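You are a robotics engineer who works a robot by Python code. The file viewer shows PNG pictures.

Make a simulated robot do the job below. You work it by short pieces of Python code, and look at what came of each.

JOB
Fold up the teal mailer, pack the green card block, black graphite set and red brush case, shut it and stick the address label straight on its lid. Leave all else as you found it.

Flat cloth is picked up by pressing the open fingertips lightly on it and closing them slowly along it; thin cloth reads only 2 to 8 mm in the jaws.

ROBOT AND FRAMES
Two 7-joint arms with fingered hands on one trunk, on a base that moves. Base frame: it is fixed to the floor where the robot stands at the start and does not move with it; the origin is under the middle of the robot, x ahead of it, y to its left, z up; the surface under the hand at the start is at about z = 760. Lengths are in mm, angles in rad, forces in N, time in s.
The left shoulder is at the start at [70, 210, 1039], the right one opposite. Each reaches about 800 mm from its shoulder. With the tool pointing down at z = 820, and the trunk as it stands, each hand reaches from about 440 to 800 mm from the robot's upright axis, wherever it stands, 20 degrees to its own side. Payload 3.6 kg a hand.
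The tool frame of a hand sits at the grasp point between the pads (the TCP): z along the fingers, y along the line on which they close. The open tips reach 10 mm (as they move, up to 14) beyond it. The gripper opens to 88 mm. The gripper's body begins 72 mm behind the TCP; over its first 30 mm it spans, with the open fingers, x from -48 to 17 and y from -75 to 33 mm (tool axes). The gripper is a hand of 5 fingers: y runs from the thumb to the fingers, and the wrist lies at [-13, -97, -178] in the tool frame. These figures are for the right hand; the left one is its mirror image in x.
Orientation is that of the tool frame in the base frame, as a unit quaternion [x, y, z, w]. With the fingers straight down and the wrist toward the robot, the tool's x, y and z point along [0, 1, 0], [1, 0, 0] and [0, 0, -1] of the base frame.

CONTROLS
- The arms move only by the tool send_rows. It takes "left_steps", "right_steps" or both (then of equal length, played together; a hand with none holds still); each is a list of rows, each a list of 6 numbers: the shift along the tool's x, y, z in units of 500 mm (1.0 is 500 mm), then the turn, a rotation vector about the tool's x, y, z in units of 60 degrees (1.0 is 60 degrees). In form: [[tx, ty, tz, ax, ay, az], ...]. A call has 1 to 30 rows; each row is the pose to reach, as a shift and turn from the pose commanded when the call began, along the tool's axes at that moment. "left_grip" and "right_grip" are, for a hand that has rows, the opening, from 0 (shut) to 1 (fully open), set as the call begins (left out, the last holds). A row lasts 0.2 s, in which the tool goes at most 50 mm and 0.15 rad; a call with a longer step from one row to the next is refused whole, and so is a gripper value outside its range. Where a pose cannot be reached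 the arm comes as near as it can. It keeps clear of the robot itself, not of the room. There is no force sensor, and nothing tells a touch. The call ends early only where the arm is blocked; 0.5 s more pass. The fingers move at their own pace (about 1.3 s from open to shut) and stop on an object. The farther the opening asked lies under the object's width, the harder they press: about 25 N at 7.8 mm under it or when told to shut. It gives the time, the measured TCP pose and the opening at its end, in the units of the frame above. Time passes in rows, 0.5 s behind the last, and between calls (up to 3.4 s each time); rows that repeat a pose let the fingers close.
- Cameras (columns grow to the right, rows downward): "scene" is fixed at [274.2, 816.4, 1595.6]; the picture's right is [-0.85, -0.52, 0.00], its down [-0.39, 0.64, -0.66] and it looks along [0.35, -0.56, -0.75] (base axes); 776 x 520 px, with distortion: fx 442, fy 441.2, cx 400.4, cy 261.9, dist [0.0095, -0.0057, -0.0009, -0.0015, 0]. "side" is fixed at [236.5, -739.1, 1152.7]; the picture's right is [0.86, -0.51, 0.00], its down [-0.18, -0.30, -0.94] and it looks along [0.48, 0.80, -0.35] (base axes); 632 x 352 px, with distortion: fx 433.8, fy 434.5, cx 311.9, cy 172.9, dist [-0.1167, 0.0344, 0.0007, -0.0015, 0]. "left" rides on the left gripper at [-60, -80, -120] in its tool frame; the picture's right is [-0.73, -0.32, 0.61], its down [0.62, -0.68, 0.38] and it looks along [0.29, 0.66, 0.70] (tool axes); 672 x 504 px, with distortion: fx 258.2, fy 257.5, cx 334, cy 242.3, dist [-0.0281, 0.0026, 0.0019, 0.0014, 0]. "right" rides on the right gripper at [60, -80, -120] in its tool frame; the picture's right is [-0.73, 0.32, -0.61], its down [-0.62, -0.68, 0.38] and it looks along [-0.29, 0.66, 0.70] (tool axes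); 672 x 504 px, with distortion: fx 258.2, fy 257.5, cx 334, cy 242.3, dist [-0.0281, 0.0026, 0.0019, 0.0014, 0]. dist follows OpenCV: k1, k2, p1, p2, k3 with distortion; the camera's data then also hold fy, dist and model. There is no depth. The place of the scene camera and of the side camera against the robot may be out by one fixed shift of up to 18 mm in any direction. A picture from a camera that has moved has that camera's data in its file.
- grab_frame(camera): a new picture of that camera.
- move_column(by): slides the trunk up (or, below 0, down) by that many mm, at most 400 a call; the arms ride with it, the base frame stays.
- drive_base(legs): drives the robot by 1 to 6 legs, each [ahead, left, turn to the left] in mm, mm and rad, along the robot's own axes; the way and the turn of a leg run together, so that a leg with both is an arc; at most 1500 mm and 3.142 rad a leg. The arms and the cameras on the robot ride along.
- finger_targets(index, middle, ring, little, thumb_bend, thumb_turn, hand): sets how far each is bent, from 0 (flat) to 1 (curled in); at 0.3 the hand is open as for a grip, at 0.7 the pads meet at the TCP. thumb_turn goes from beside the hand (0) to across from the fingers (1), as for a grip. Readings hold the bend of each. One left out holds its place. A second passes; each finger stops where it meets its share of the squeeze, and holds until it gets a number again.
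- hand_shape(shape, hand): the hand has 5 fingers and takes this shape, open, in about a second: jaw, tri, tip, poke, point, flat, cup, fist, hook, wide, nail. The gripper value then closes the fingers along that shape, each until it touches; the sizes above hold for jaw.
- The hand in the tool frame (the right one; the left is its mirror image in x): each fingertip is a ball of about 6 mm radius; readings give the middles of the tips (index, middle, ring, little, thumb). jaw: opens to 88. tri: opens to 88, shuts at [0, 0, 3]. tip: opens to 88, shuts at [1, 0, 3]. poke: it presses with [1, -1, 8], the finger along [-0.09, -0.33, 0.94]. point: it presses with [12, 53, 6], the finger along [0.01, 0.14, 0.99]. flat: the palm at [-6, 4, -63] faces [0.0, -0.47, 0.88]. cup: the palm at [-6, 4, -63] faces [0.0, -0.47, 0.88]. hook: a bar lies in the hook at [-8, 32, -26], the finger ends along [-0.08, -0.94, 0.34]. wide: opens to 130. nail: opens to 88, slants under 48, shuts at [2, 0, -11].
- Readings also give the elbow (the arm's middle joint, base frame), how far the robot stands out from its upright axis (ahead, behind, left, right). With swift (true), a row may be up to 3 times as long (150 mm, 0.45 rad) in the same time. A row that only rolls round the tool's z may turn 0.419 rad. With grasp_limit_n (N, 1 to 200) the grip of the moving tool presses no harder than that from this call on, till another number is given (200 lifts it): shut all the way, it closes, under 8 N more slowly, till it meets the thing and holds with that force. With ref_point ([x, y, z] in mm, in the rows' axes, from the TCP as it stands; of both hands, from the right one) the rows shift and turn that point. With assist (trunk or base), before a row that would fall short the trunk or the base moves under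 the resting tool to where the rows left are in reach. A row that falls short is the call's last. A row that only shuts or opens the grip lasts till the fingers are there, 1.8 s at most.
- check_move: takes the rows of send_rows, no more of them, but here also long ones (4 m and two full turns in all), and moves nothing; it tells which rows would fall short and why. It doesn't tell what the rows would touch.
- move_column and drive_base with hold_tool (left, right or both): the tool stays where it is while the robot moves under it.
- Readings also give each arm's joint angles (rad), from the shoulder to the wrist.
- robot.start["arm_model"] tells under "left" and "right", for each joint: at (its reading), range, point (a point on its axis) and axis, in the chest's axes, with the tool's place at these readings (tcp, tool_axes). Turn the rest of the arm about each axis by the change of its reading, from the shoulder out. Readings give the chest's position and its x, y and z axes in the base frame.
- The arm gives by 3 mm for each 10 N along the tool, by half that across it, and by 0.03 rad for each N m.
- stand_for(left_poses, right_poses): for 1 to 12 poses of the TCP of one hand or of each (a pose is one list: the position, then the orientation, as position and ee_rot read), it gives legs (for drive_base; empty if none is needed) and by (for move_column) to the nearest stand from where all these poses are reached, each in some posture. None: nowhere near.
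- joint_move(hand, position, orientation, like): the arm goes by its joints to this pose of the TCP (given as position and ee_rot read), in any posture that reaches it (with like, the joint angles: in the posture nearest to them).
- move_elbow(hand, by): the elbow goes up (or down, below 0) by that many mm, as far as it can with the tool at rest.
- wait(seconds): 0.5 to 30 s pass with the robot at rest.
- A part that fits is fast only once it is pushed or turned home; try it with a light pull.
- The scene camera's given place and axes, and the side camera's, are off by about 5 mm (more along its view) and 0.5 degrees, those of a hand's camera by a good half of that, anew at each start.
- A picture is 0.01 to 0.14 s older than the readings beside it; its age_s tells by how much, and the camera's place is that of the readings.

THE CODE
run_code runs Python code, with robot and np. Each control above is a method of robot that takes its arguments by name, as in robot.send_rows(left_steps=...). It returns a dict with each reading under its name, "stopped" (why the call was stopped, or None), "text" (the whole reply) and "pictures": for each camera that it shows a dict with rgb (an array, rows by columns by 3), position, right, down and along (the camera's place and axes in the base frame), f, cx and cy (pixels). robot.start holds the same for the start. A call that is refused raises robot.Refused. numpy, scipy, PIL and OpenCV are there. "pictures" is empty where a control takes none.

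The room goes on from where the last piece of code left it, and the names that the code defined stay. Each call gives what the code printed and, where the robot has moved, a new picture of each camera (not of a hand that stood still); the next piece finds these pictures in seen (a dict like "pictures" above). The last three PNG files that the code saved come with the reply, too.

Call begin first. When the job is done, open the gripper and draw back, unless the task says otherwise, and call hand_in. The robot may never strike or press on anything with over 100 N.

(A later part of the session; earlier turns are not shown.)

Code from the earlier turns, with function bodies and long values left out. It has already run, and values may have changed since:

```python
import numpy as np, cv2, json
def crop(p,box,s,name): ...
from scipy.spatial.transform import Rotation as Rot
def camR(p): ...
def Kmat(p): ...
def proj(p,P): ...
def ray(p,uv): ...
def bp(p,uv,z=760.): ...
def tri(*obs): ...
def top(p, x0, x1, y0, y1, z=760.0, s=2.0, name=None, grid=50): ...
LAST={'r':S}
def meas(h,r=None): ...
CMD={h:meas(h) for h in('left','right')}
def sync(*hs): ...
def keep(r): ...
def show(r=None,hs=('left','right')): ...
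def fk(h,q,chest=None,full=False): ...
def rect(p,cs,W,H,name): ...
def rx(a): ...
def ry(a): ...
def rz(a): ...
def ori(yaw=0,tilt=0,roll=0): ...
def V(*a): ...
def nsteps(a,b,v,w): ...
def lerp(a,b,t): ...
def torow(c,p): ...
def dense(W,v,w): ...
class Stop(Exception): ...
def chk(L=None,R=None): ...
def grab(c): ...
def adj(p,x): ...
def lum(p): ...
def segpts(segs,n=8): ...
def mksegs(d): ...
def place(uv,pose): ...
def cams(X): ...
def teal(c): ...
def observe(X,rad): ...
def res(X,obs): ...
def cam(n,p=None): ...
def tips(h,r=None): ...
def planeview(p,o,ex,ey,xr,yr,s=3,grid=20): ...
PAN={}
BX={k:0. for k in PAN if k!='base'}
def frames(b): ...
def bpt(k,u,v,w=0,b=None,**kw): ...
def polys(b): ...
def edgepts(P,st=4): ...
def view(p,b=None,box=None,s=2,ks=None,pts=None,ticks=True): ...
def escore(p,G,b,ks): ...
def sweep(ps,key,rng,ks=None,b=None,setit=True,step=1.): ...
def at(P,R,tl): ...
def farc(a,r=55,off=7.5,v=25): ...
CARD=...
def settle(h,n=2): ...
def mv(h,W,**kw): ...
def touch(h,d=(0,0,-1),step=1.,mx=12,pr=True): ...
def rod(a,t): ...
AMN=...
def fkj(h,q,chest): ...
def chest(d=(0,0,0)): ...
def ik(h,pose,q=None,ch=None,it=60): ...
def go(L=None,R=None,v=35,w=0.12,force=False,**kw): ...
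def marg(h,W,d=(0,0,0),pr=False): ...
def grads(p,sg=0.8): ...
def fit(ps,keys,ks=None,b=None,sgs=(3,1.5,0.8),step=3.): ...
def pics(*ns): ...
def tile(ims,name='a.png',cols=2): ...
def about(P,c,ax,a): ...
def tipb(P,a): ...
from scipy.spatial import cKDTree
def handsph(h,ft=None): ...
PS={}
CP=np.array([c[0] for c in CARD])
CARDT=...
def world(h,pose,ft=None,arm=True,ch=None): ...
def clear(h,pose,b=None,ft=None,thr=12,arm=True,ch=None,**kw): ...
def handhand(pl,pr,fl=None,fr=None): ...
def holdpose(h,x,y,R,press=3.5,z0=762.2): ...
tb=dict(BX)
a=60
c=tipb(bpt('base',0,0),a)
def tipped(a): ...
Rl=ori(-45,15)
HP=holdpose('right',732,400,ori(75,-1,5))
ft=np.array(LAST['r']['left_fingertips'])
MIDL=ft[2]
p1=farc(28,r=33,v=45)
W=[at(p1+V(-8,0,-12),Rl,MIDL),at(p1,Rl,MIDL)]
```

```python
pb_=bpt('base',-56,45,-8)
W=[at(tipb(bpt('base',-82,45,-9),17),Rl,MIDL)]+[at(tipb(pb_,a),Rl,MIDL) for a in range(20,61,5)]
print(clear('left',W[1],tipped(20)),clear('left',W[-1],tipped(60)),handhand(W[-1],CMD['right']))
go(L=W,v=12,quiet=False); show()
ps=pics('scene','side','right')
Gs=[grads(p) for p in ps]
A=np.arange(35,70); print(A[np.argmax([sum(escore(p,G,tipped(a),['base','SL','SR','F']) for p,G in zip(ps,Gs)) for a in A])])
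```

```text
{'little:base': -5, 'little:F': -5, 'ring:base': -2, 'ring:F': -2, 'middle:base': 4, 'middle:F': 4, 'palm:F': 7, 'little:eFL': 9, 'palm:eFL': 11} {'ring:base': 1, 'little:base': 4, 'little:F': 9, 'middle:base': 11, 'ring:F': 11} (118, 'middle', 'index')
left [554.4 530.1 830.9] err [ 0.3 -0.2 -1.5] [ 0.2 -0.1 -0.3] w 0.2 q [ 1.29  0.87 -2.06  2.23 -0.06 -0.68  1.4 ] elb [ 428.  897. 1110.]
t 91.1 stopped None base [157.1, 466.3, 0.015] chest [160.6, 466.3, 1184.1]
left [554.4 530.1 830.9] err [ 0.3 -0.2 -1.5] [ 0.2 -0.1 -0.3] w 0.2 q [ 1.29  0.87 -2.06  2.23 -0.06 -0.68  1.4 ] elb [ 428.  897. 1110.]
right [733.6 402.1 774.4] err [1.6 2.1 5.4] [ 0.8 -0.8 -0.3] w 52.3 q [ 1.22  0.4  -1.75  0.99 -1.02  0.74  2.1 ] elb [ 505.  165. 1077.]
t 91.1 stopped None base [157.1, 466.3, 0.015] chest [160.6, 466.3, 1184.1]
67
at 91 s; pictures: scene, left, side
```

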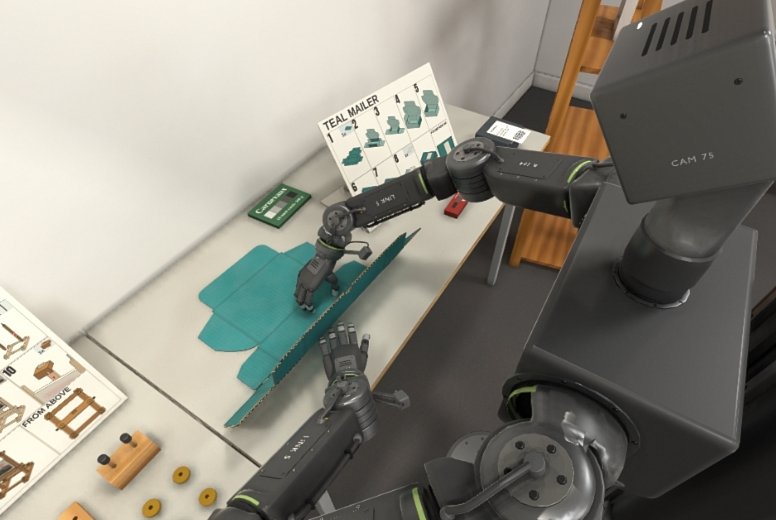

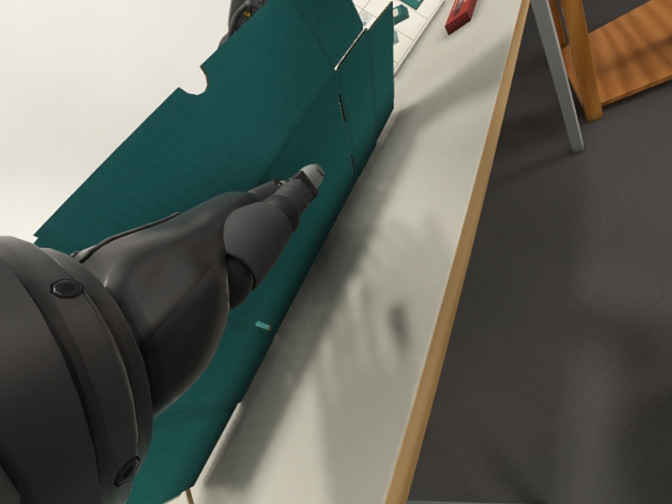

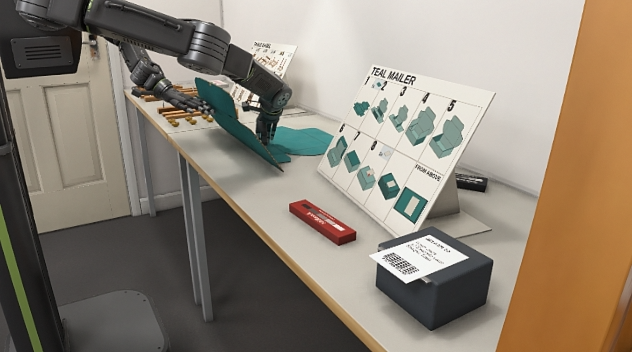

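```python
W=[at(tipb(pb_,a),Rl,MIDL) for a in range(55,14,-5)]
go(L=W,v=14)
go(L=at(V(490,520,800),Rl,MIDL),quiet=False)
ps=pics('scene','side','right','left')
Gs=[grads(p) for p in ps]
A=np.arange(5,50); a=A[np.argmax([sum(escore(p,G,tipped(a),['base','SL','SR','F']) for p,G in zip(ps,Gs)) for a in A])]; print(a)
view(ps[0],tipped(a),(170,200,480,500),3).save('a.png')
```

```text
left [415.8 551.8 757.8] err [-0.5 -1.1 -0.5] [ 0.2 -0.1 -0.2] w 0.2 q [ 0.83  0.96 -2.12  2.31 -0.64 -0.85  1.52] elb [ 360.  917. 1040.]
t 94.8 stopped None base [157.1, 466.3, 0.015] chest [160.6, 466.6, 1184.4]
24
at 95 s; pictures: scene, left, side, a.png
```

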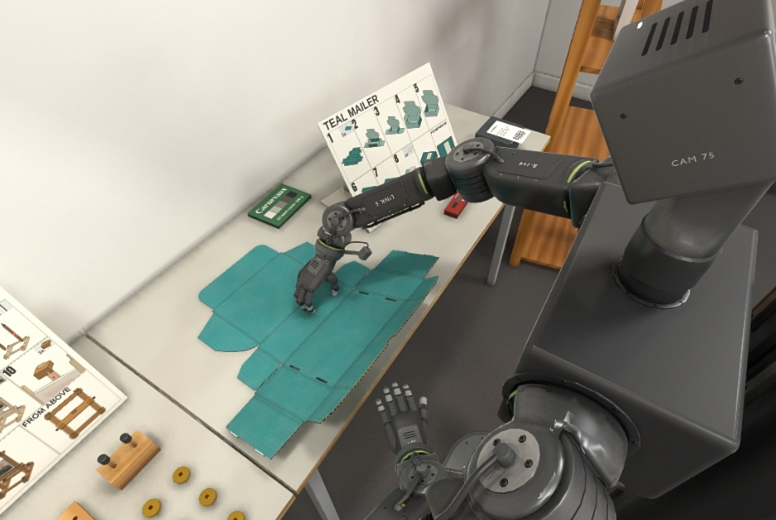

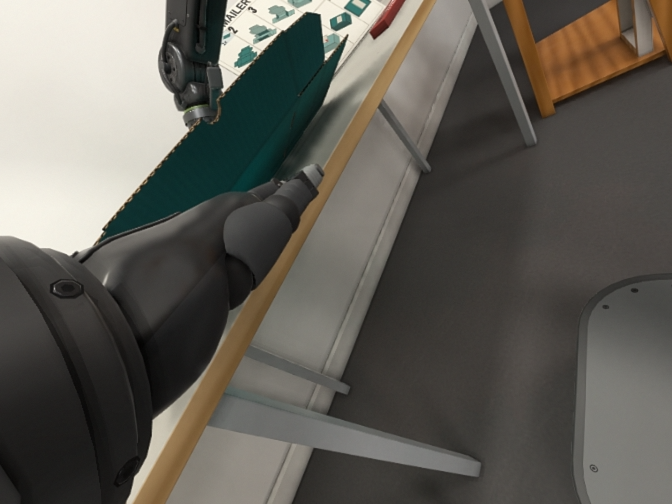

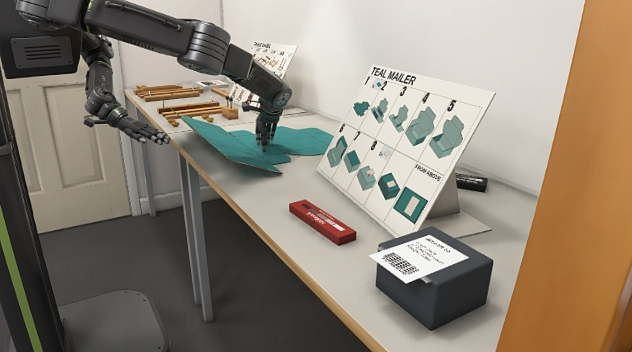

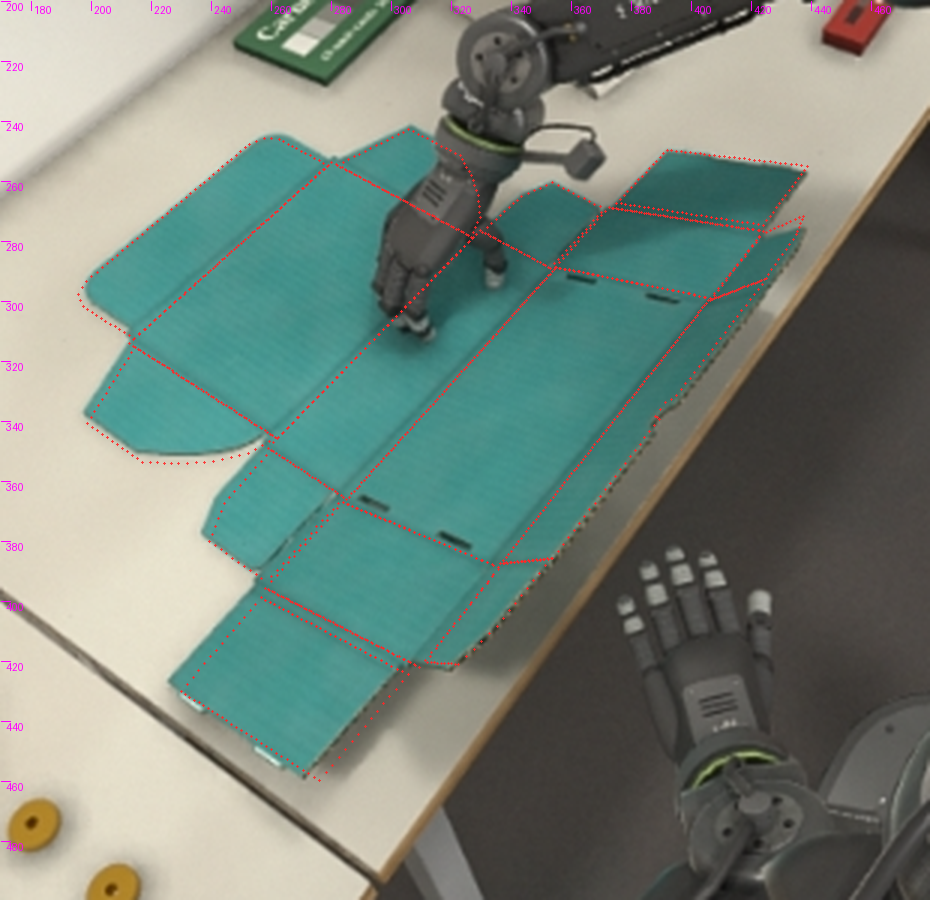

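```python
go(R=(CMD['right'][0]+V(0,0,15),None),v=5)
go(R=(V(700,400,880),ori(65,5,0)),rg=0.15)
settle('right',3)
for yaw,tilt,u,v in((45,15,-20,-30),(60,20,-20,-30),(60,25,-20,-50),(50,25,-10,-40)):
    c=bpt('base',u,v); HP=holdpose('right',c[0],c[1],ori(yaw,tilt))
    print(yaw,tilt,marg('right',[HP]),{k:x for k,x in clear('right',HP,thr=30,B=125,lid=15).items() if 'base' not in k and 'table' not in k})
print(LAST['r']['right_fingertips'])
```

```text
45 15 [0.26] {'wrist:dR': -19, 'wrist:lid': -16, 'wrist:tuck': -13, 'flange:lid': -11, 'flange:dR': -10, 'little:lid': -3, 'forearm:tuck': -3, 'forearm:dR': -3}
60 20 [0.48] {'wrist:dR': -26, 'forearm:dR': -21, 'flange:dR': -16, 'flange:lid': -14, 'wrist:lid': -12, 'little:lid': -6, 'palm:lid': -4}
60 25 [0.52] {'wrist:dR': -15, 'flange:dR': -7, 'little:lid': -4, 'forearm:dR': -3, 'palm:lid': -2, 'ring:lid': 2, 'palm:dR': 2}
50 25 [0.54] {'wrist:dR': -8, 'little:lid': -6, 'palm:lid': -5, 'flange:dR': -3, 'ring:lid': -2, 'flange:lid': 1, 'forearm:dR': 2}
[[5.2, 12.2, 3.3], [-9.3, 11.9, 2.4], [-23.1, 13.0, -0.4], [-35.7, 15.8, -10.2], [-0.6, -12.7, 1.6]]
at 98 s; pictures: scene, right, side
```

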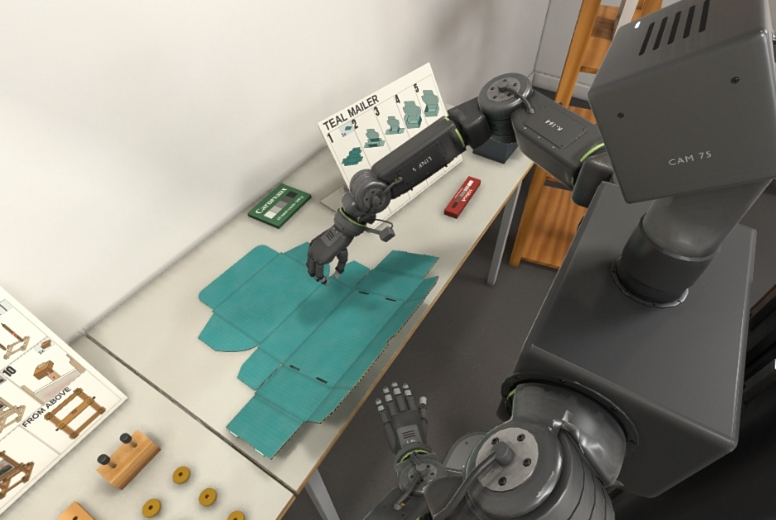

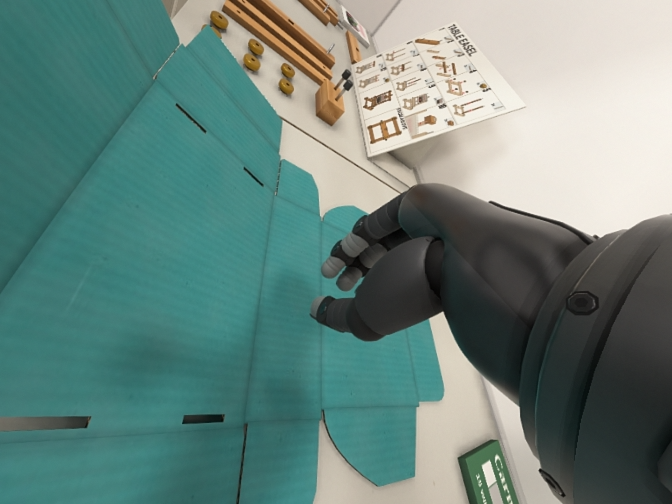

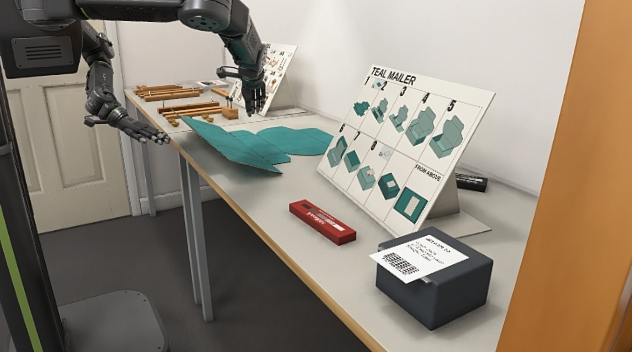

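```python
def chest2(dx=0,dy=0,dz=0,dth=0):
    c,C=chest(); return (c+V(dx,dy,dz),rz(dth).as_matrix()@C)
def marg2(h,W,ch):
    q=None;o=[]
    for p in W:
        m,q,ps=ik(h,p,q,ch); o.append(round(float(m),2))
    return o
BX.update(x=624,y=452.5,yaw=-1.7)
FLATR=np.array(LAST['r']['left_fingertips'])*V(-1,1,1); JAWR=np.array(LAST['r']['right_fingertips'])
ch=chest2(0,0,0,-15); res_=[]
for nm,ft,tilts in(('jaw',JAWR,(20,30,40)),('flat',FLATR,(-10,0,10))):
  for yaw in(20,35,50,65):
    for tilt in tilts:
      for v in(-20,-60):
        R=ori(yaw,tilt); w=R.apply(ft); t=ft[w[:,2].argmin()]; c=bpt('base',-15,v); HP=at(V(c[0],c[1],765),R,t)
        cl={k:x for k,x in clear('right',HP,ft=ft,thr=40,B=125,lid=12,ch=ch).items() if 'base' not in k and 'table' not in k}
        n,W_,r_=world('right',HP,ft,ch=ch); T=frames({**BX,'B':125,'lid':12}); d={k:(PS[k].query((W_-T[k][1])@T[k][0])[0]-r_).min() for k in('F','eFR','B','lid','dR','tuck','eBR')}
        k=min(d,key=d.get); res_.append((round(d[k]),k,nm,yaw,tilt,v,marg2('right',[HP],ch)))
for x in sorted(res_,reverse=True)[:20]: print(x)
```

```text
(21, 'F', 'flat', 20, 0, -20, [-1.0])
(21, 'F', 'flat', 20, 0, -60, [-0.27])
(20, 'F', 'flat', 35, 0, -20, [-0.04])
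(20, 'F', 'flat', 35, 0, -60, [0.06])
(18, 'dR', 'flat', 50, 0, -60, [0.28])
(15, 'F', 'flat', 65, 10, -60, [0.68])
(14, 'dR', 'flat', 50, 0, -20, [0.25])
(13, 'F', 'flat', 50, 10, -20, [0.42])
(13, 'F', 'flat', 50, 10, -60, [0.44])
(11, 'tuck', 'flat', 35, -10, -60, [-0.04])
(11, 'lid', 'jaw', 20, 30, -20, [0.02])
(11, 'lid', 'jaw', 20, 30, -60, [0.11])
(9, 'dR', 'flat', 65, 10, -20, [0.41])
(6, 'lid', 'jaw', 35, 30, -20, [0.31])
(6, 'lid', 'jaw', 35, 30, -60, [0.43])
(5, 'F', 'jaw', 35, 40, -20, [0.52])
(5, 'F', 'jaw', 35, 40, -60, [0.66])
(4, 'eFR', 'flat', 35, 10, -60, [0.17])
(4, 'F', 'flat', 35, 10, -20, [0.05])
(2, 'lid', 'jaw', 20, 20, -20, [-0.23])
at 98 s; pictures: none, as the robot has not moved
```

```python
go(L=[at((480,620,800),ori(-45,15),MIDL),at((520,700,900),ori(-45,5),MIDL),at((680,720,920),ori(-50,10),MIDL)],R=(V(640,380,900),ori(55,8)),quiet=False)
r=keep(robot.drive_base(legs=[[0,0,-0.27]],hold_tool='both')); sync(); show()
r=keep(robot.hand_shape(shape='flat',hand='right')); settle('right',3)
ft=np.array(LAST['r']['right_fingertips']); print(ft,LAST['r']['right_bend'])
R=ori(55,8); w=R.apply(ft); print(w.round()); t=ft[w[:,2].argmin()]; c=bpt('base',-15,-40)
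HP=at(V(c[0],c[1],764),R,t)
print(clear('right',(HP[0]+V(15,0,45),R),tipped(24),thr=20))
print(clear('right',(HP[0]+V(8,0,22),R),tipped(12),thr=20))
print(clear('right',HP,thr=20))
```

```text
left [609.  761.1 883.7] err [ 1.7 -0.6 -1.3] [-0.1  0.2 -0.1] w 0.2 q [ 0.72  1.42 -1.1   1.94  1.84 -0.54 -0.71] elb [ 280.  980. 1137.]
right [639.7 380.2 898.2] err [-0.3  0.2 -1.8] [-0.1 -0.   0.3] w 14.3 q [ 0.49  0.66 -0.62  2.02 -2.16  1.16  3.  ] elb [374.  82. 972.]
t 102.2 stopped None base [157.1, 466.3, 0.015] chest [161.1, 466.1, 1183.9]
left [603.2 765.5 883.6] err [0. 0. 0.] [0. 0. 0.] w 0.2 q [ 0.79  1.84 -1.45  2.05  2.57 -0.28 -1.36] elb [ 313.  957. 1227.]
right [640.5 384.8 897.4] err [0. 0. 0.] [0. 0. 0.] w 14.3 q [ 0.68  0.33 -0.81  1.78 -2.18  1.22  2.86] elb [352. 120. 964.]
t 105.4 stopped None base [160.7, 466.7, -0.243] chest [161.0, 466.3, 1183.9]
[[ 10.8  80.9 -20.6]
 [ -8.5  89.3 -15.6]
 [-28.1  80.5 -20.3]
 [-46.1  64.3 -31. ]
 [ 33.5  47.6 -39.2]] [0.01, 0.01, 0.01, 0.0, 0.32, 0.0]
[[35. 69. 32.]
 [56. 66. 28.]
 [67. 47. 31.]
 [72. 22. 40.]
 [-4. 53. 45.]]
{'thumb:eFR': -10, 'flange:eFR': -10, 'thumb:F': -9, 'palm:eFR': -7, 'wrist:eFR': -6, 'thumb:base': -3, 'index:base': 0, 'palm:F': 2, 'middle:base': 5}
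{'index:base': -1, 'middle:base': 0, 'thumb:base': 4, 'ring:base': 5, 'thumb:F': 5, 'thumb:eFR': 5, 'flange:eFR': 11, 'palm:eFR': 11, 'little:base': 14}
{'middle:base': -4, 'middle:table': -2, 'index:base': -1, 'ring:base': -1, 'index:table': 1, 'ring:table': 1, 'little:base': 7, 'little:table': 9, 'thumb:F': 12}
at 107 s; pictures: scene, right, left, side
```

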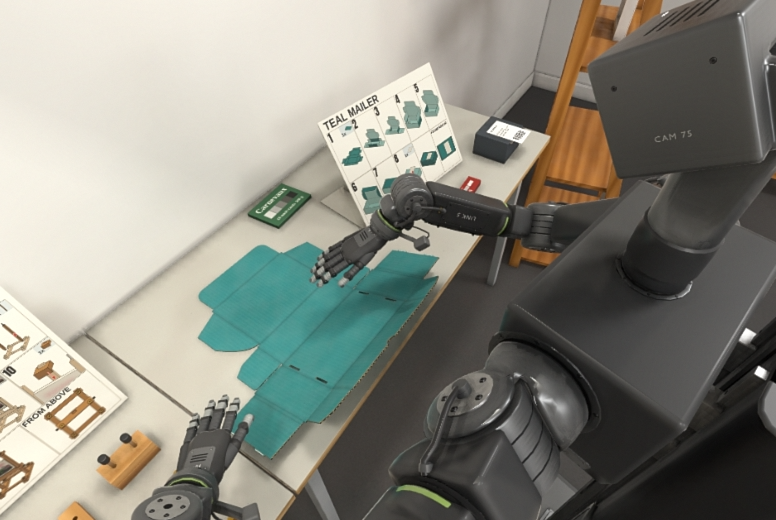

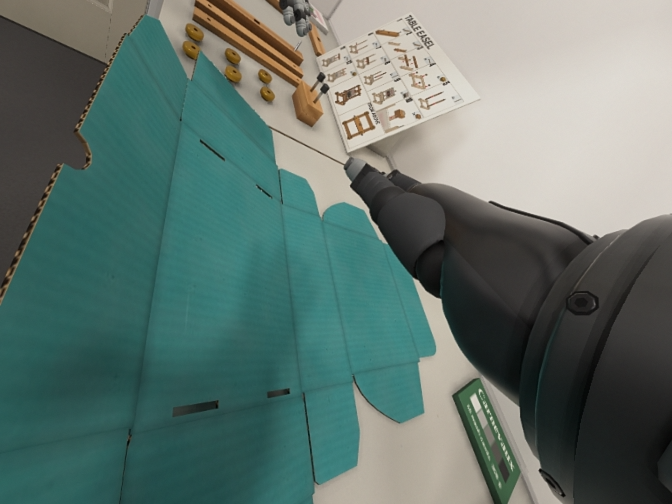

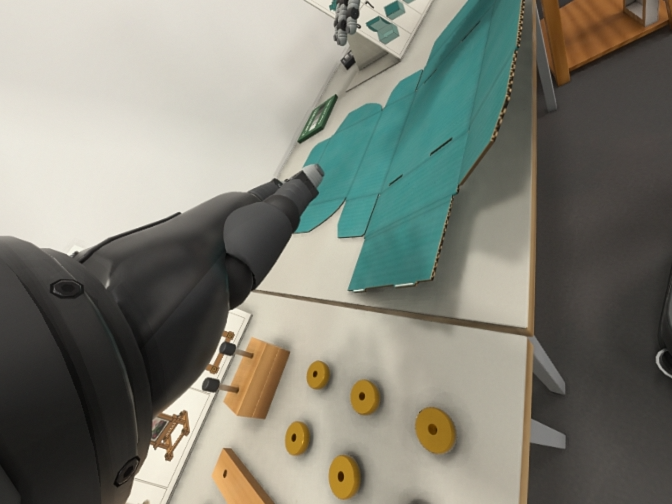

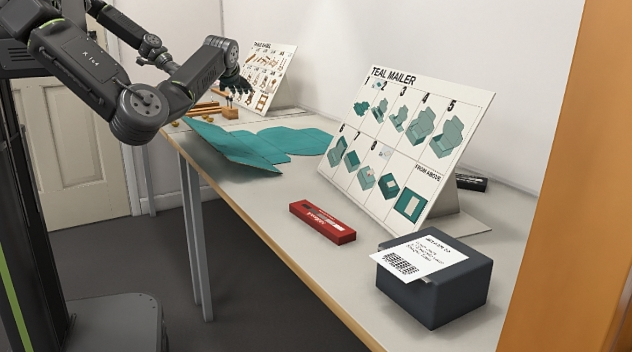

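```python
def postures(h,pose,ch=None,n=14,pr=True):
    rng=np.random.default_rng(0); rg=AMN[h][3]; out=[]
    for i in range(n):
        q0=np.array([1.2,.7,-1.7,1.6,0,0,0])+rng.uniform(-1,1,7)*[.5,.4,.6,.4,2.5,1.2,2.5]
        m,q,ps=ik(h,pose,q0,ch,it=90)
        if m>-.05 and not any(np.abs(q-o[1]).max()<.3 for o in out): out.append((m,q,ps))
    out.sort(key=lambda o:-o[0])
    if pr:
        for m,q,ps in out[:4]: print(h,round(m,2),q.round(2),'elb',ps[3].round())
    return out
def jmove(h,pose,q):
    r=keep(robot.joint_move(hand=h,position=list(map(float,pose[0])),orientation=list(map(float,pose[1].as_quat())),like=list(map(float,q))))
    CMD[h]=pose; show(r,[h]); return r
postures('right',HP); postures('right',CMD['right']); print()
postures('left',CMD['left'])
for a,yaw in((18,-55),(50,-80),(90,-100),(120,-110)):
    print(a); postures('left',at(bpt('lid',225,125,-8,B=a),ori(yaw,15),MIDL))
```

```text
right 0.76 [ 0.8   0.68 -1.54  1.76  0.91 -0.47 -0.05] elb [ 314.   36. 1007.]
right 0.63 [ 1.1   0.64 -1.93  1.76  0.67 -0.29  0.43] elb [ 358.   34. 1056.]
right 0.47 [ 1.21  0.59 -2.09  1.76  0.4  -0.23  0.79] elb [ 378.   40. 1077.]
right 0.43 [ 0.24  0.46 -0.76  1.76 -2.25  0.91  2.57] elb [232. 109. 914.]
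right 0.76 [ 1.29  0.54 -1.61  1.76  1.27 -0.66  0.04] elb [ 402.   53. 1107.]
right 0.18 [ 1.87  0.29 -2.38  1.76 -1.96  0.05 -2.5 ] elb [ 442.  109. 1253.]
right 0.14 [ 1.9   0.26 -2.43  1.76  0.34 -0.02  1.51] elb [ 444.  117. 1261.]
right 0.13 [ 0.71  0.34 -0.84  1.76 -2.16  1.19  2.87] elb [356. 116. 972.]

left 0.47 [ 1.    1.83 -1.62  2.05 -0.75  0.32  1.94] elb [ 309.  960. 1210.]
left 0.47 [ 1.33  1.85 -1.88  2.05 -0.98  0.39  2.12] elb [ 294.  962. 1188.]
left 0.47 [ 1.35  1.85 -1.89  2.05  2.16 -0.39 -1.02] elb [ 294.  962. 1187.]
left 0.47 [-0.09  1.98 -0.82  2.05 -2.4  -0.31 -2.53] elb [ 376.  928. 1284.]
18
left 1.03 [ 0.81  0.95 -1.32  1.23 -0.85  0.39  1.89] elb [ 481.  844. 1050.]
left 0.78 [ 0.69  0.92 -1.11  1.23  2.08 -0.45 -1.14] elb [ 470.  842. 1033.]
left 0.62 [ 1.18  0.94 -1.95  1.23  0.08  0.3   1.25] elb [ 513.  833. 1097.]
left 0.29 [ 1.36  0.87 -2.27  1.23 -2.5  -0.34 -2.29] elb [ 531.  818. 1120.]
50
left 0.58 [ 1.26  1.01 -1.81  1.14 -0.39  0.84  1.41] elb [ 508.  848. 1119.]
left 0.52 [ 1.05  1.01 -1.46  1.14 -0.65  0.89  1.54] elb [ 496.  852. 1094.]
left 0.44 [ 0.86  0.99 -1.13  1.14  2.27 -0.97 -1.5 ] elb [ 485.  851. 1069.]
left 0.01 [ 1.63  0.85 -2.56  1.14 -2.83 -0.82 -2.11] elb [ 540.  815. 1172.]
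90
left 0.33 [ 1.39  1.13 -1.89  1.33 -0.49  1.08  1.32] elb [ 489.  875. 1147.]
left 0.26 [ 1.08  1.14 -1.43  1.33  2.42 -1.16 -1.7 ] elb [ 476.  879. 1115.]
120
left 0.31 [ 1.36  1.21 -1.91  1.5  -0.57  1.1   1.24] elb [ 470.  892. 1146.]
left 0.25 [ 1.1   1.23 -1.55  1.5   2.44 -1.16 -1.82] elb [ 459.  896. 1124.]
at 107 s; pictures: none, as the robot has not moved
```

```python
def jsim(h,q1,b=None):
    q0=np.array(LAST['r'][h+'_joint angles']); worst={}; ext=[]
    for t in np.linspace(0,1,11):
        P,T,J,ps=fkj(h,q0+(np.array(q1)-q0)*t,chest()); ext.append(P)
        for k,v in clear(h,(P,Rot.from_matrix(T)),b,thr=60,arm=False).items(): worst[k]=min(v,worst.get(k,99))
    return dict(sorted(worst.items(),key=lambda x:x[1])[:4]),np.min(ext,0).round(),np.max(ext,0).round()
go(R=(V(600,330,1010),ori(45,20)),L=(V(620,740,1000),ori(-50,10)),quiet=False)
qr=[o[1] for o in postures('right',CMD['right']) if o[1][5]<0 and 0<o[1][4]<2][0]
ql=[o[1] for o in postures('left',CMD['left']) if o[1][4]<0 and o[1][6]>0][0]
a=jsim('right',qr,tipped(24)); b=jsim('left',ql,tipped(24)); print(a,b)
if not a[0] and not b[0]:
    jmove('right',CMD['right'],qr); jmove('left',CMD['left'],ql)
```

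```text
left [619.  741.3 998.9] err [-1.   1.3 -1.1] [-0.2  0.2  0.3] w 0.2 q [ 0.61  2.01 -0.98  2.17  2.42 -0.43 -0.93] elb [ 300.  944. 1282.]
right [ 599.3  329.  1010.4] err [-0.7 -1.   0.4] [ 0.3 -0.3  0.6] w 80.6 q [ 0.51  0.37 -0.4   2.19 -2.19  1.4   3.01] elb [314. 109. 945.]
t 109.1 stopped None base [160.7, 466.7, -0.243] chest [161.9, 467.2, 1184.1]
right 0.34 [ 1.64  0.89 -1.8   2.18  1.03 -0.47  0.58] elb [ 331.  -19. 1194.]
right 0.34 [ 1.3   0.9  -1.4   2.18  1.09 -0.67  0.38] elb [ 324.  -18. 1132.]
right 0.34 [ 1.75  0.87 -1.92  2.18 -2.16  0.41 -2.47] elb [ 334.  -16. 1213.]
right 0.01 [ 2.26  0.56 -2.55  2.18  2.6   0.23 -0.65] elb [ 356.   49. 1337.]
left 0.34 [ 0.45  2.06 -0.87  2.17 -0.53  0.37  2.05] elb [ 311.  937. 1303.]
left 0.34 [ 1.59  1.9  -1.68  2.17 -1.24  0.76  2.61] elb [ 281.  963. 1179.]
left 0.34 [ 0.84  1.95 -1.12  2.17 -0.95  0.51  2.4 ] elb [ 294.  955. 1252.]
left 0.34 [ 1.67  1.9  -1.74  2.17  1.87 -0.78 -0.52] elb [ 281.  963. 1171.]
({}, array([ 481.,  330., 1010.]), array([ 609.,  479., 1171.])) ({}, array([618., 732., 996.]), array([ 686.,  783., 1038.]))
right [ 600.   330.4 1010.4] err [0.  0.4 0.4] [ 0.2 -0.   0.1] w 80.6 q [ 1.58  0.9  -1.74  2.18  1.02 -0.5   0.56] elb [ 330.  -23. 1187.]
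t 112.6 stopped None base [160.7, 466.7, -0.243] chest [162.0, 466.8, 1185.8]
left [ 620.3  739.3 1000.7] err [ 0.3 -0.7  0.7] [-0.2  0.1  0.3] w 0.2 q [ 0.45  2.07 -0.88  2.18 -0.49  0.37  2.02] elb [ 309.  937. 1305.]
t 115.9 stopped None base [160.7, 466.7, -0.243] chest [162.1, 466.5, 1182.5]
at 116 s; pictures: scene, right, left, side
```

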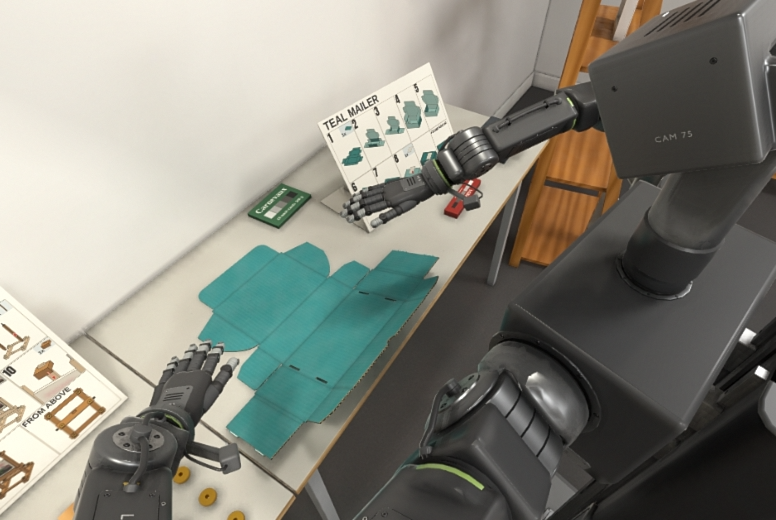

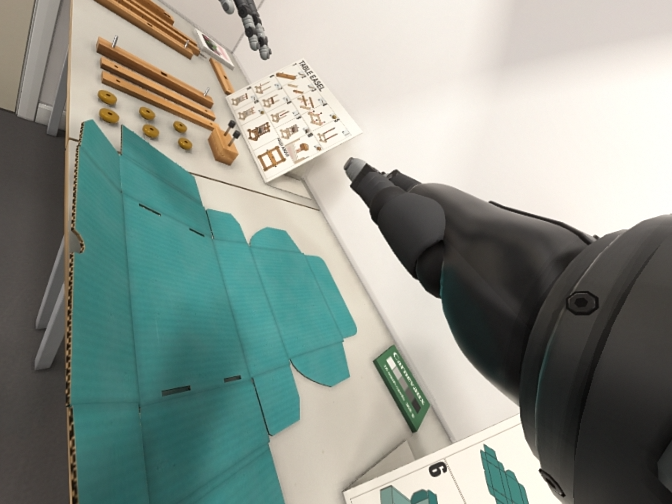

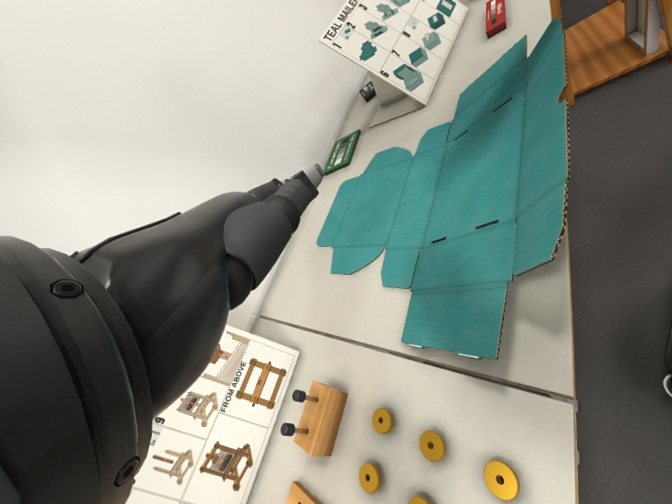

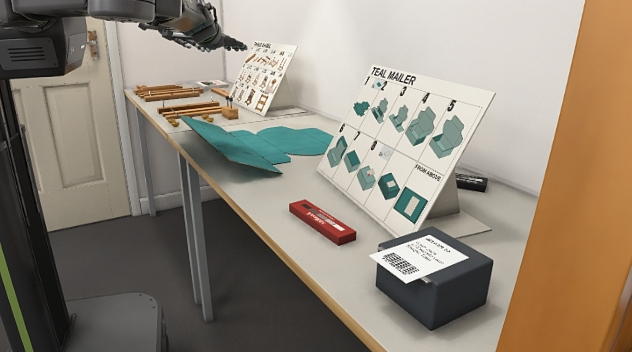

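```python
tR=V(-8.5,89.3,-15.6); c=bpt('base',-15,-40)
go(R=[at((c[0]+15,c[1],900),ori(55,-8),tR),at((c[0]+10,c[1],810),ori(55,-10),tR)])
go(R=[at((c[0]+3,c[1],785),ori(55,0),tR),at((c[0],c[1],770),ori(55,8),tR),at((c[0],c[1],763.5),ori(55,8),tR)],v=6,w=.05,quiet=False)
print(tips('right').round(1),LAST['r']['right_bend'])
ps=pics('scene','side','right','left')
BX['B']=20; print(fit(ps,['x','y','yaw'],ks=['base','SL','SR','IL','IR','F']), sweep(ps,'B',(5,40),ks=['B','eBL','eBR']), sweep(ps,'lid',(-20,10),ks=['lid','dL','dR','tuck']))
print(fit(ps,['B','lid','F'],sgs=(1.5,.8)))
view(ps[3],BX,(280,50,620,400),3).save('a.png')
```

```text
right [552.1 348.2 736.1] err [0.7 1.  0.5] [ 0.4 -0.   0.3] w 80.6 q [ 1.08  0.65 -1.91  1.76  0.68 -0.29  0.39] elb [ 356.   32. 1054.]
t 121.5 stopped None base [160.7, 466.7, -0.243] chest [161.3, 466.8, 1184.2]
[[587.2 417.6 768.3]
 [609.8 415.2 767.4]
 [620.3 397.3 767.2]
 [623.8 370.4 775.9]
 [548.3 401.2 781.9]] [0.0, 0.0, 0.0, 0.0, 0.32, 0.0]
{'x': 625.9, 'y': 453.1, 'yaw': -2.7} (21.0, 1.11) (0.0, 1.43)
{'B': 19.7, 'lid': 2.0, 'F': 24.8}
at 121 s; pictures: scene, right, side, a.png
```

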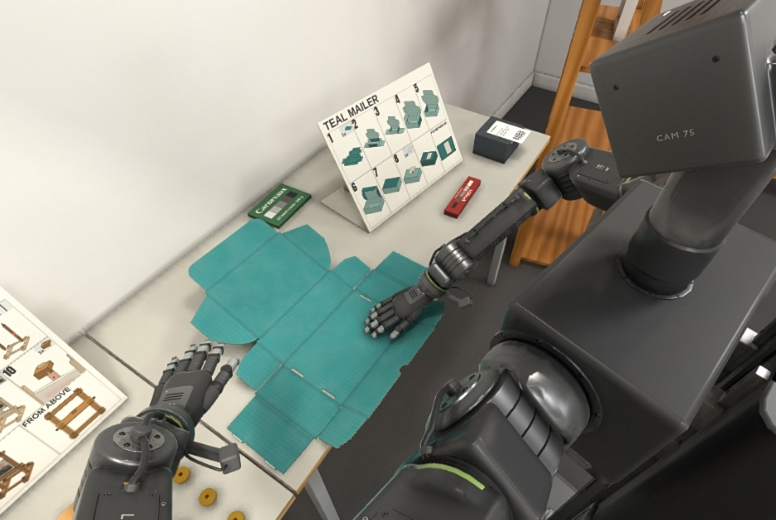

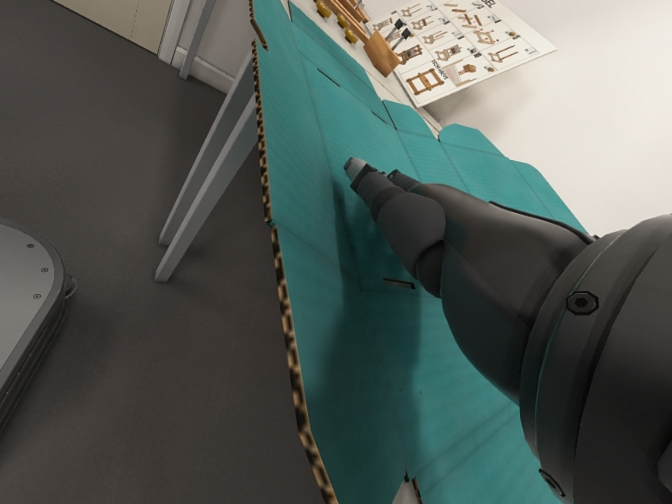

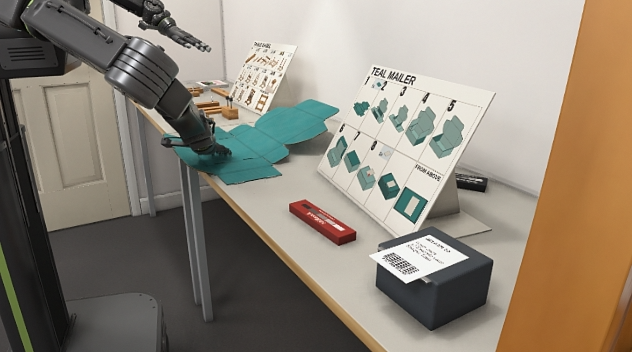

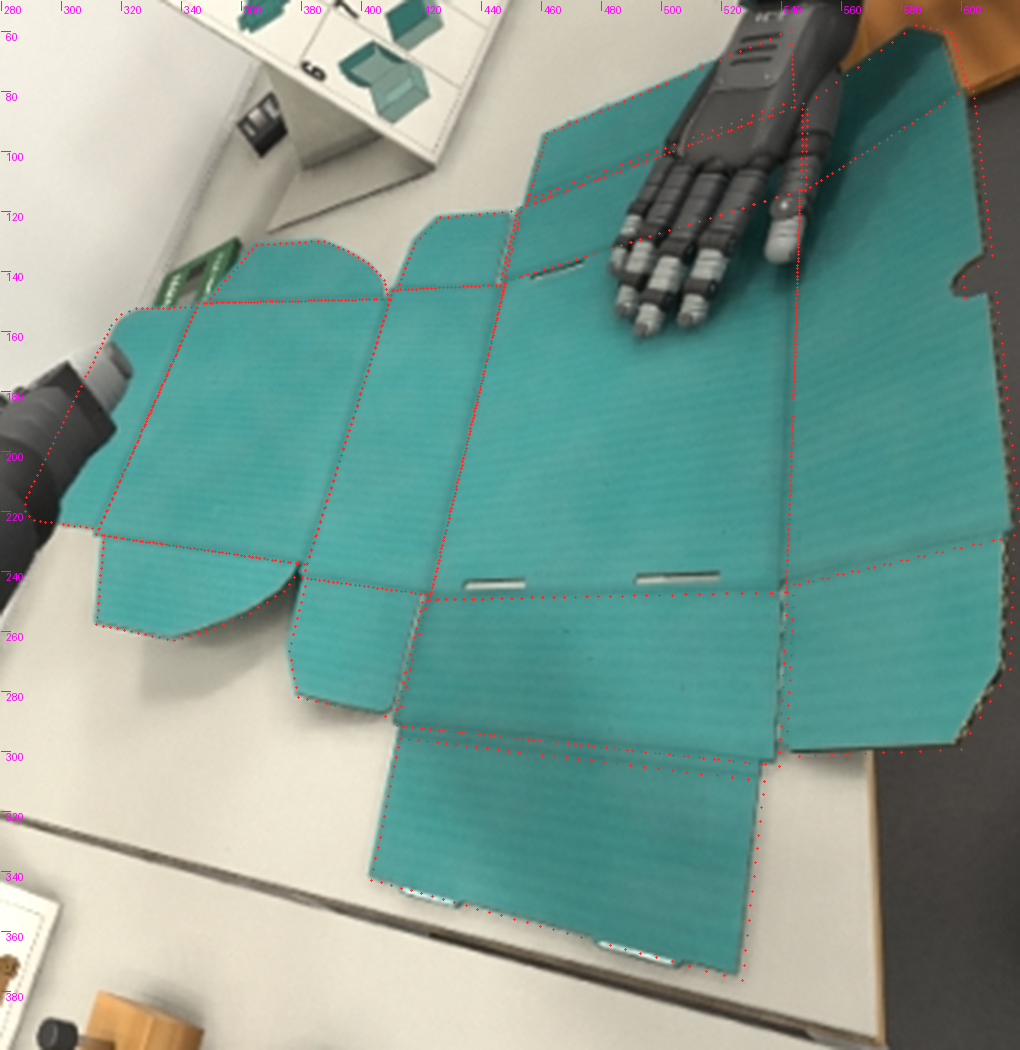

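```python
def contact(h,k,u,v,R,tl,ks,b=None,side=-1,ft=None,gap=0,**kw):
    # tool point tl at (u,v) of panel k, shifted along its normal till the hand just touches panels ks (coplanar) from side
    b={**(b or BX),**kw}; T=frames(b); pose=at(T[k][0]@V(u,v,0)+T[k][1],R,tl)
    n,W,r=world(h,pose,ft,arm=False); nrm=T[k][0][:,2]*side; need=-1e9; who=None
    for kk in ks:
        l=(W-T[kk][1])@T[kk][0]; dz=l[:,2]*side; l2=l.copy(); l2[:,2]=0; dp=PS[kk].query(l2)[0]; dp=np.where(dp<2.2,0,dp)
        x=np.where(dp<r,np.sqrt(np.maximum(r*r-dp*dp,0))+1-dz,-1e9)
        if x.max()>need: need=x.max(); who=(str(n[x.argmax()]),kk,l[x.argmax(),:2].round().tolist())
    return (pose[0]+nrm*(need+gap),R),who
go(R=(CMD['right'][0]+V(0,0,-4),None),v=3,quiet=False)
ft=np.array(LAST['r']['left_fingertips']); tL=ft[1]; BX.update(lid=0,B=21,F=27)
plan=[(21,-62,24,0,235,118),(35,-70,22,-8,225,105),(50,-80,18,-12,215,95),(70,-92,15,-12,205,85),(90,-100,15,-10,200,85),(105,-105,12,-10,195,85),(120,-105,10,-10,195,85)]
WB=[]
for a,yaw,tilt,roll,u,v in plan:
    p,who=contact('left','lid',u,v,ori(yaw,tilt,roll),tL,['B','lid','dL','eBL'],B=a); WB.append(p)
    print(a,p[0].round(),who,{k:x for k,x in clear('left',p,B=a,thr=25).items() if k.split(':')[1] not in('lid','dL')})
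print(marg('left',WB,pr=True))
```

```text
right [552.5 348.2 734.8] err [1.1 1.  3.2] [ 0.8 -0.6 -0. ] w 0.1 q [ 1.06  0.65 -1.9   1.76  0.66 -0.28  0.39] elb [ 351.   33. 1049.]
t 122.7 stopped None base [160.7, 466.7, -0.243] chest [160.9, 466.7, 1184.2]
21 [827. 622. 730.] ('index', 'dL', [194.0, 164.0]) {'middle:table': 14, 'index:table': 15, 'ring:table': 16, 'thumb:table': 17, 'thumb:eBL': 18}
35 [822. 616. 757.] ('thumb', 'dL', [187.0, 156.0]) {}
50 [813. 616. 791.] ('thumb', 'dL', [204.0, 162.0]) {}
70 [788. 613. 828.] ('thumb', 'dL', [212.0, 132.0]) {}
90 [750. 616. 847.] ('thumb', 'dL', [220.0, 137.0]) {}
105 [715. 619. 849.] ('thumb', 'dL', [223.0, 138.0]) {}
120 [677. 622. 843.] ('thumb', 'dL', [229.0, 137.0]) {}
0.33 [ 0.77  0.51 -0.64  0.37 -1.    0.99  1.31] elb [ 513.  733. 1002.] wr [762. 770. 853.]
-1.0 [ 0.87  0.53 -0.81  0.37 -0.98  1.21  1.43] elb [ 547.  697. 1041.] wr [788. 767. 890.]
-1.0 [ 1.01  0.56 -1.07  0.37 -0.9   1.38  1.48] elb [ 558.  692. 1062.] wr [813. 760. 936.]
-1.0 [ 1.21  0.56 -1.72  0.37 -0.45  1.48  1.37] elb [ 562.  684. 1070.] wr [831. 747. 972.]
0.03 [ 1.36  0.71 -2.03  0.72 -0.28  1.38  1.29] elb [ 556.  770. 1120.] wr [816. 745. 989.]
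0.13 [ 1.43  0.83 -2.05  1.01 -0.4   1.28  1.34] elb [ 544.  802. 1140.] wr [791. 734. 998.]
0.26 [ 1.42  0.96 -1.99  1.27 -0.55  1.15  1.44] elb [ 522.  838. 1144.] wr [752. 732. 996.]
[0.33, -1.0, -1.0, -1.0, 0.03, 0.13, 0.26]
at 123 s; pictures: scene, right, side
```

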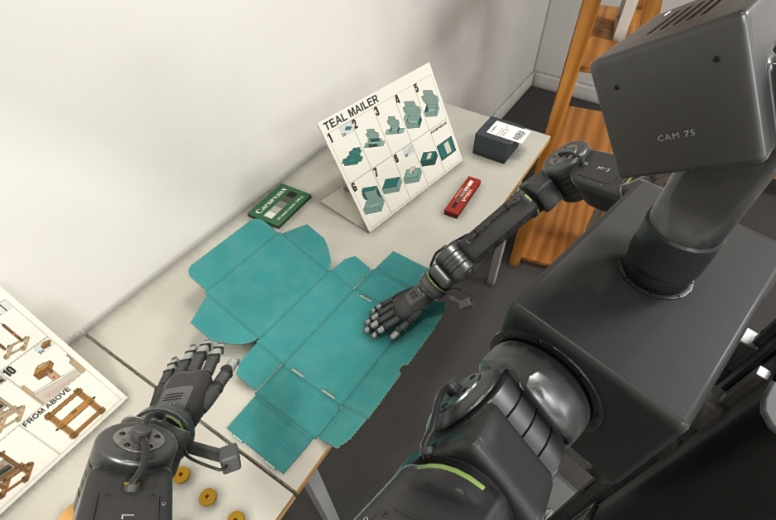

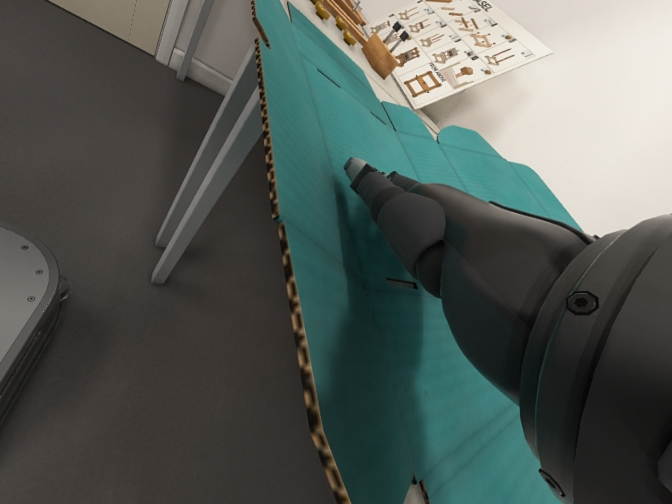

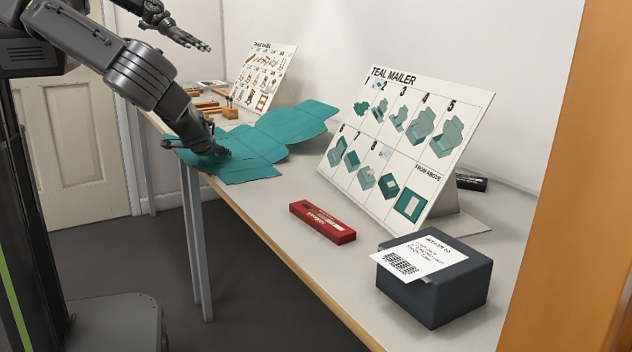

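```python
plan=[(21,-60,24,12,232,118),(35,-62,22,20,215,110),(50,-68,15,25,200,100),(70,-80,10,25,190,92),(90,-92,8,20,185,88),(105,-98,5,15,185,85),(120,-100,5,10,185,85)]
WB=[]
for a,yaw,tilt,roll,u,v in plan:
    p,who=contact('left','lid',u,v,ori(yaw,tilt,roll),tL,['B','lid','dL','eBL'],B=a); WB.append(p)
    print(a,p[0].round(),who,{k:x for k,x in clear('left',p,B=a,thr=25).items() if k.split(':')[1] not in('lid','dL')})
for d in((0,0,0,0),(40,0,0,0),(40,30,0,0),(30,20,0,-6),(50,30,-30,0)):
    print(d,marg2('left',WB,chest2(*d)),marg2('right',[CMD['right']],chest2(*d)))
```

```text
21 [825. 622. 729.] ('index', 'dL', [183.0, 157.0]) {'thumb:eBL': 3, 'cam:IL': 9, 'palm:eBL': 11, 'cam:table': 11}
35 [828. 618. 725.] ('palm', 'eBL', [144.0, 203.0]) {'cam:IL': -3, 'palm:eBL': -1, 'cam:table': -1, 'thumb:table': 1, 'index:table': 3, 'thumb:eBL': 5, 'cam:TL': 5, 'cam:SL': 9, 'middle:table': 9}
50 [813. 618. 766.] ('thumb', 'eBL', [155.0, 173.0]) {'thumb:eBL': -1, 'palm:eBL': 10, 'index:eBL': 16}
70 [799. 619. 808.] ('palm', 'dL', [198.0, 165.0]) {'thumb:B': 19, 'thumb:eBL': 20}
90 [764. 621. 838.] ('thumb', 'dL', [187.0, 129.0]) {}
105 [733. 621. 851.] ('thumb', 'dL', [205.0, 131.0]) {}
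120 [695. 622. 847.] ('thumb', 'dL', [216.0, 132.0]) {}
(0, 0, 0, 0) [0.78, 0.93, 1.06, 0.85, 0.64, 0.56, 0.56] [0.74]
(40, 0, 0, 0) [0.9, 1.05, 0.88, 0.94, 0.74, 0.62, 0.61] [0.64]
(40, 30, 0, 0) [0.94, 1.09, 0.72, 0.92, 0.74, 0.63, 0.63] [0.65]
(30, 20, 0, -6) [1.0, 1.16, 1.0, 0.9, 0.84, 0.74, 0.7] [0.68]
(50, 30, -30, 0) [-1.0, -1.0, -0.24, -0.07, -0.12, -0.24, -0.24] [0.52]
at 123 s; pictures: none, as the robot has not moved
```

```python
plan=[(21,-62,22,4,235,120),(28,-63,21,6,230,116),(35,-65,20,9,225,112),(42,-67,18,13,217,107),(50,-70,15,18,208,102),(60,-76,12,20,200,97),(70,-82,10,22,194,92),(80,-87,9,21,190,90),(90,-92,8,20,187,88),(105,-98,5,15,185,85),(115,-100,5,12,185,85),(120,-100,5,10,185,85),(125,-100,5,10,185,85)]
WB={}
for a,yaw,tilt,roll,u,v in plan:
    p,who=contact('left','lid',u,v,ori(yaw,tilt,roll),tL,['B','lid','dL'],B=a); WB[a]=p
    print(a,p[0].round(),who,{k:x for k,x in clear('left',p,B=a,thr=15).items() if k.split(':')[1] not in('lid','dL')})
print(marg('left',list(WB.values())))
p=WB[21]; back=rz(-62).apply([-1,0,0])
pre=(p[0]+back*75+V(0,0,8),p[1]); print(clear('left',pre,thr=20))
go(L=[(pre[0]+V(0,0,120),p[1]),(pre[0]+V(0,0,10),p[1])],quiet=False)
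```

```text
21 [828. 626. 731.] ('index', 'dL', [193.0, 164.0]) {'index:table': 13, 'middle:table': 13}
28 [824. 624. 744.] ('index', 'dL', [192.0, 160.0]) {'thumb:eBL': 15}
35 [822. 622. 754.] ('index', 'dL', [190.0, 164.0]) {}
42 [818. 621. 764.] ('index', 'dL', [188.0, 158.0]) {'thumb:eBL': 13}
50 [816. 620. 775.] ('index', 'dL', [187.0, 161.0]) {'thumb:eBL': 14}
60 [810. 621. 794.] ('palm', 'dL', [197.0, 169.0]) {}
70 [800. 620. 813.] ('palm', 'dL', [208.0, 181.0]) {}
80 [783. 620. 829.] ('thumb', 'dL', [198.0, 166.0]) {}
90 [764. 621. 840.] ('thumb', 'dL', [189.0, 129.0]) {}
105 [733. 621. 851.] ('thumb', 'dL', [205.0, 131.0]) {}
115 [709. 622. 850.] ('thumb', 'dL', [212.0, 132.0]) {}
120 [695. 622. 847.] ('thumb', 'dL', [216.0, 132.0]) {}
125 [683. 623. 843.] ('thumb', 'dL', [219.0, 132.0]) {}
[0.56, 0.66, 0.74, 0.85, 0.93, 0.89, 0.84, 0.77, 0.72, 0.61, 0.59, 0.6, 0.64]
{'thumb:eBL': 10, 'middle:dL': 19}
left [792.7 689.9 749.4] err [ 0.2 -2.   0.2] [-0.1  0.2 -0.2] w 0.2 q [ 0.47  0.8  -0.56  0.91 -1.01  0.86  1.49] elb [453. 826. 993.]
t 126.3 stopped None base [160.7, 466.7, -0.243] chest [162.0, 466.5, 1183.2]
at 126 s; pictures: scene, right, left, side
```

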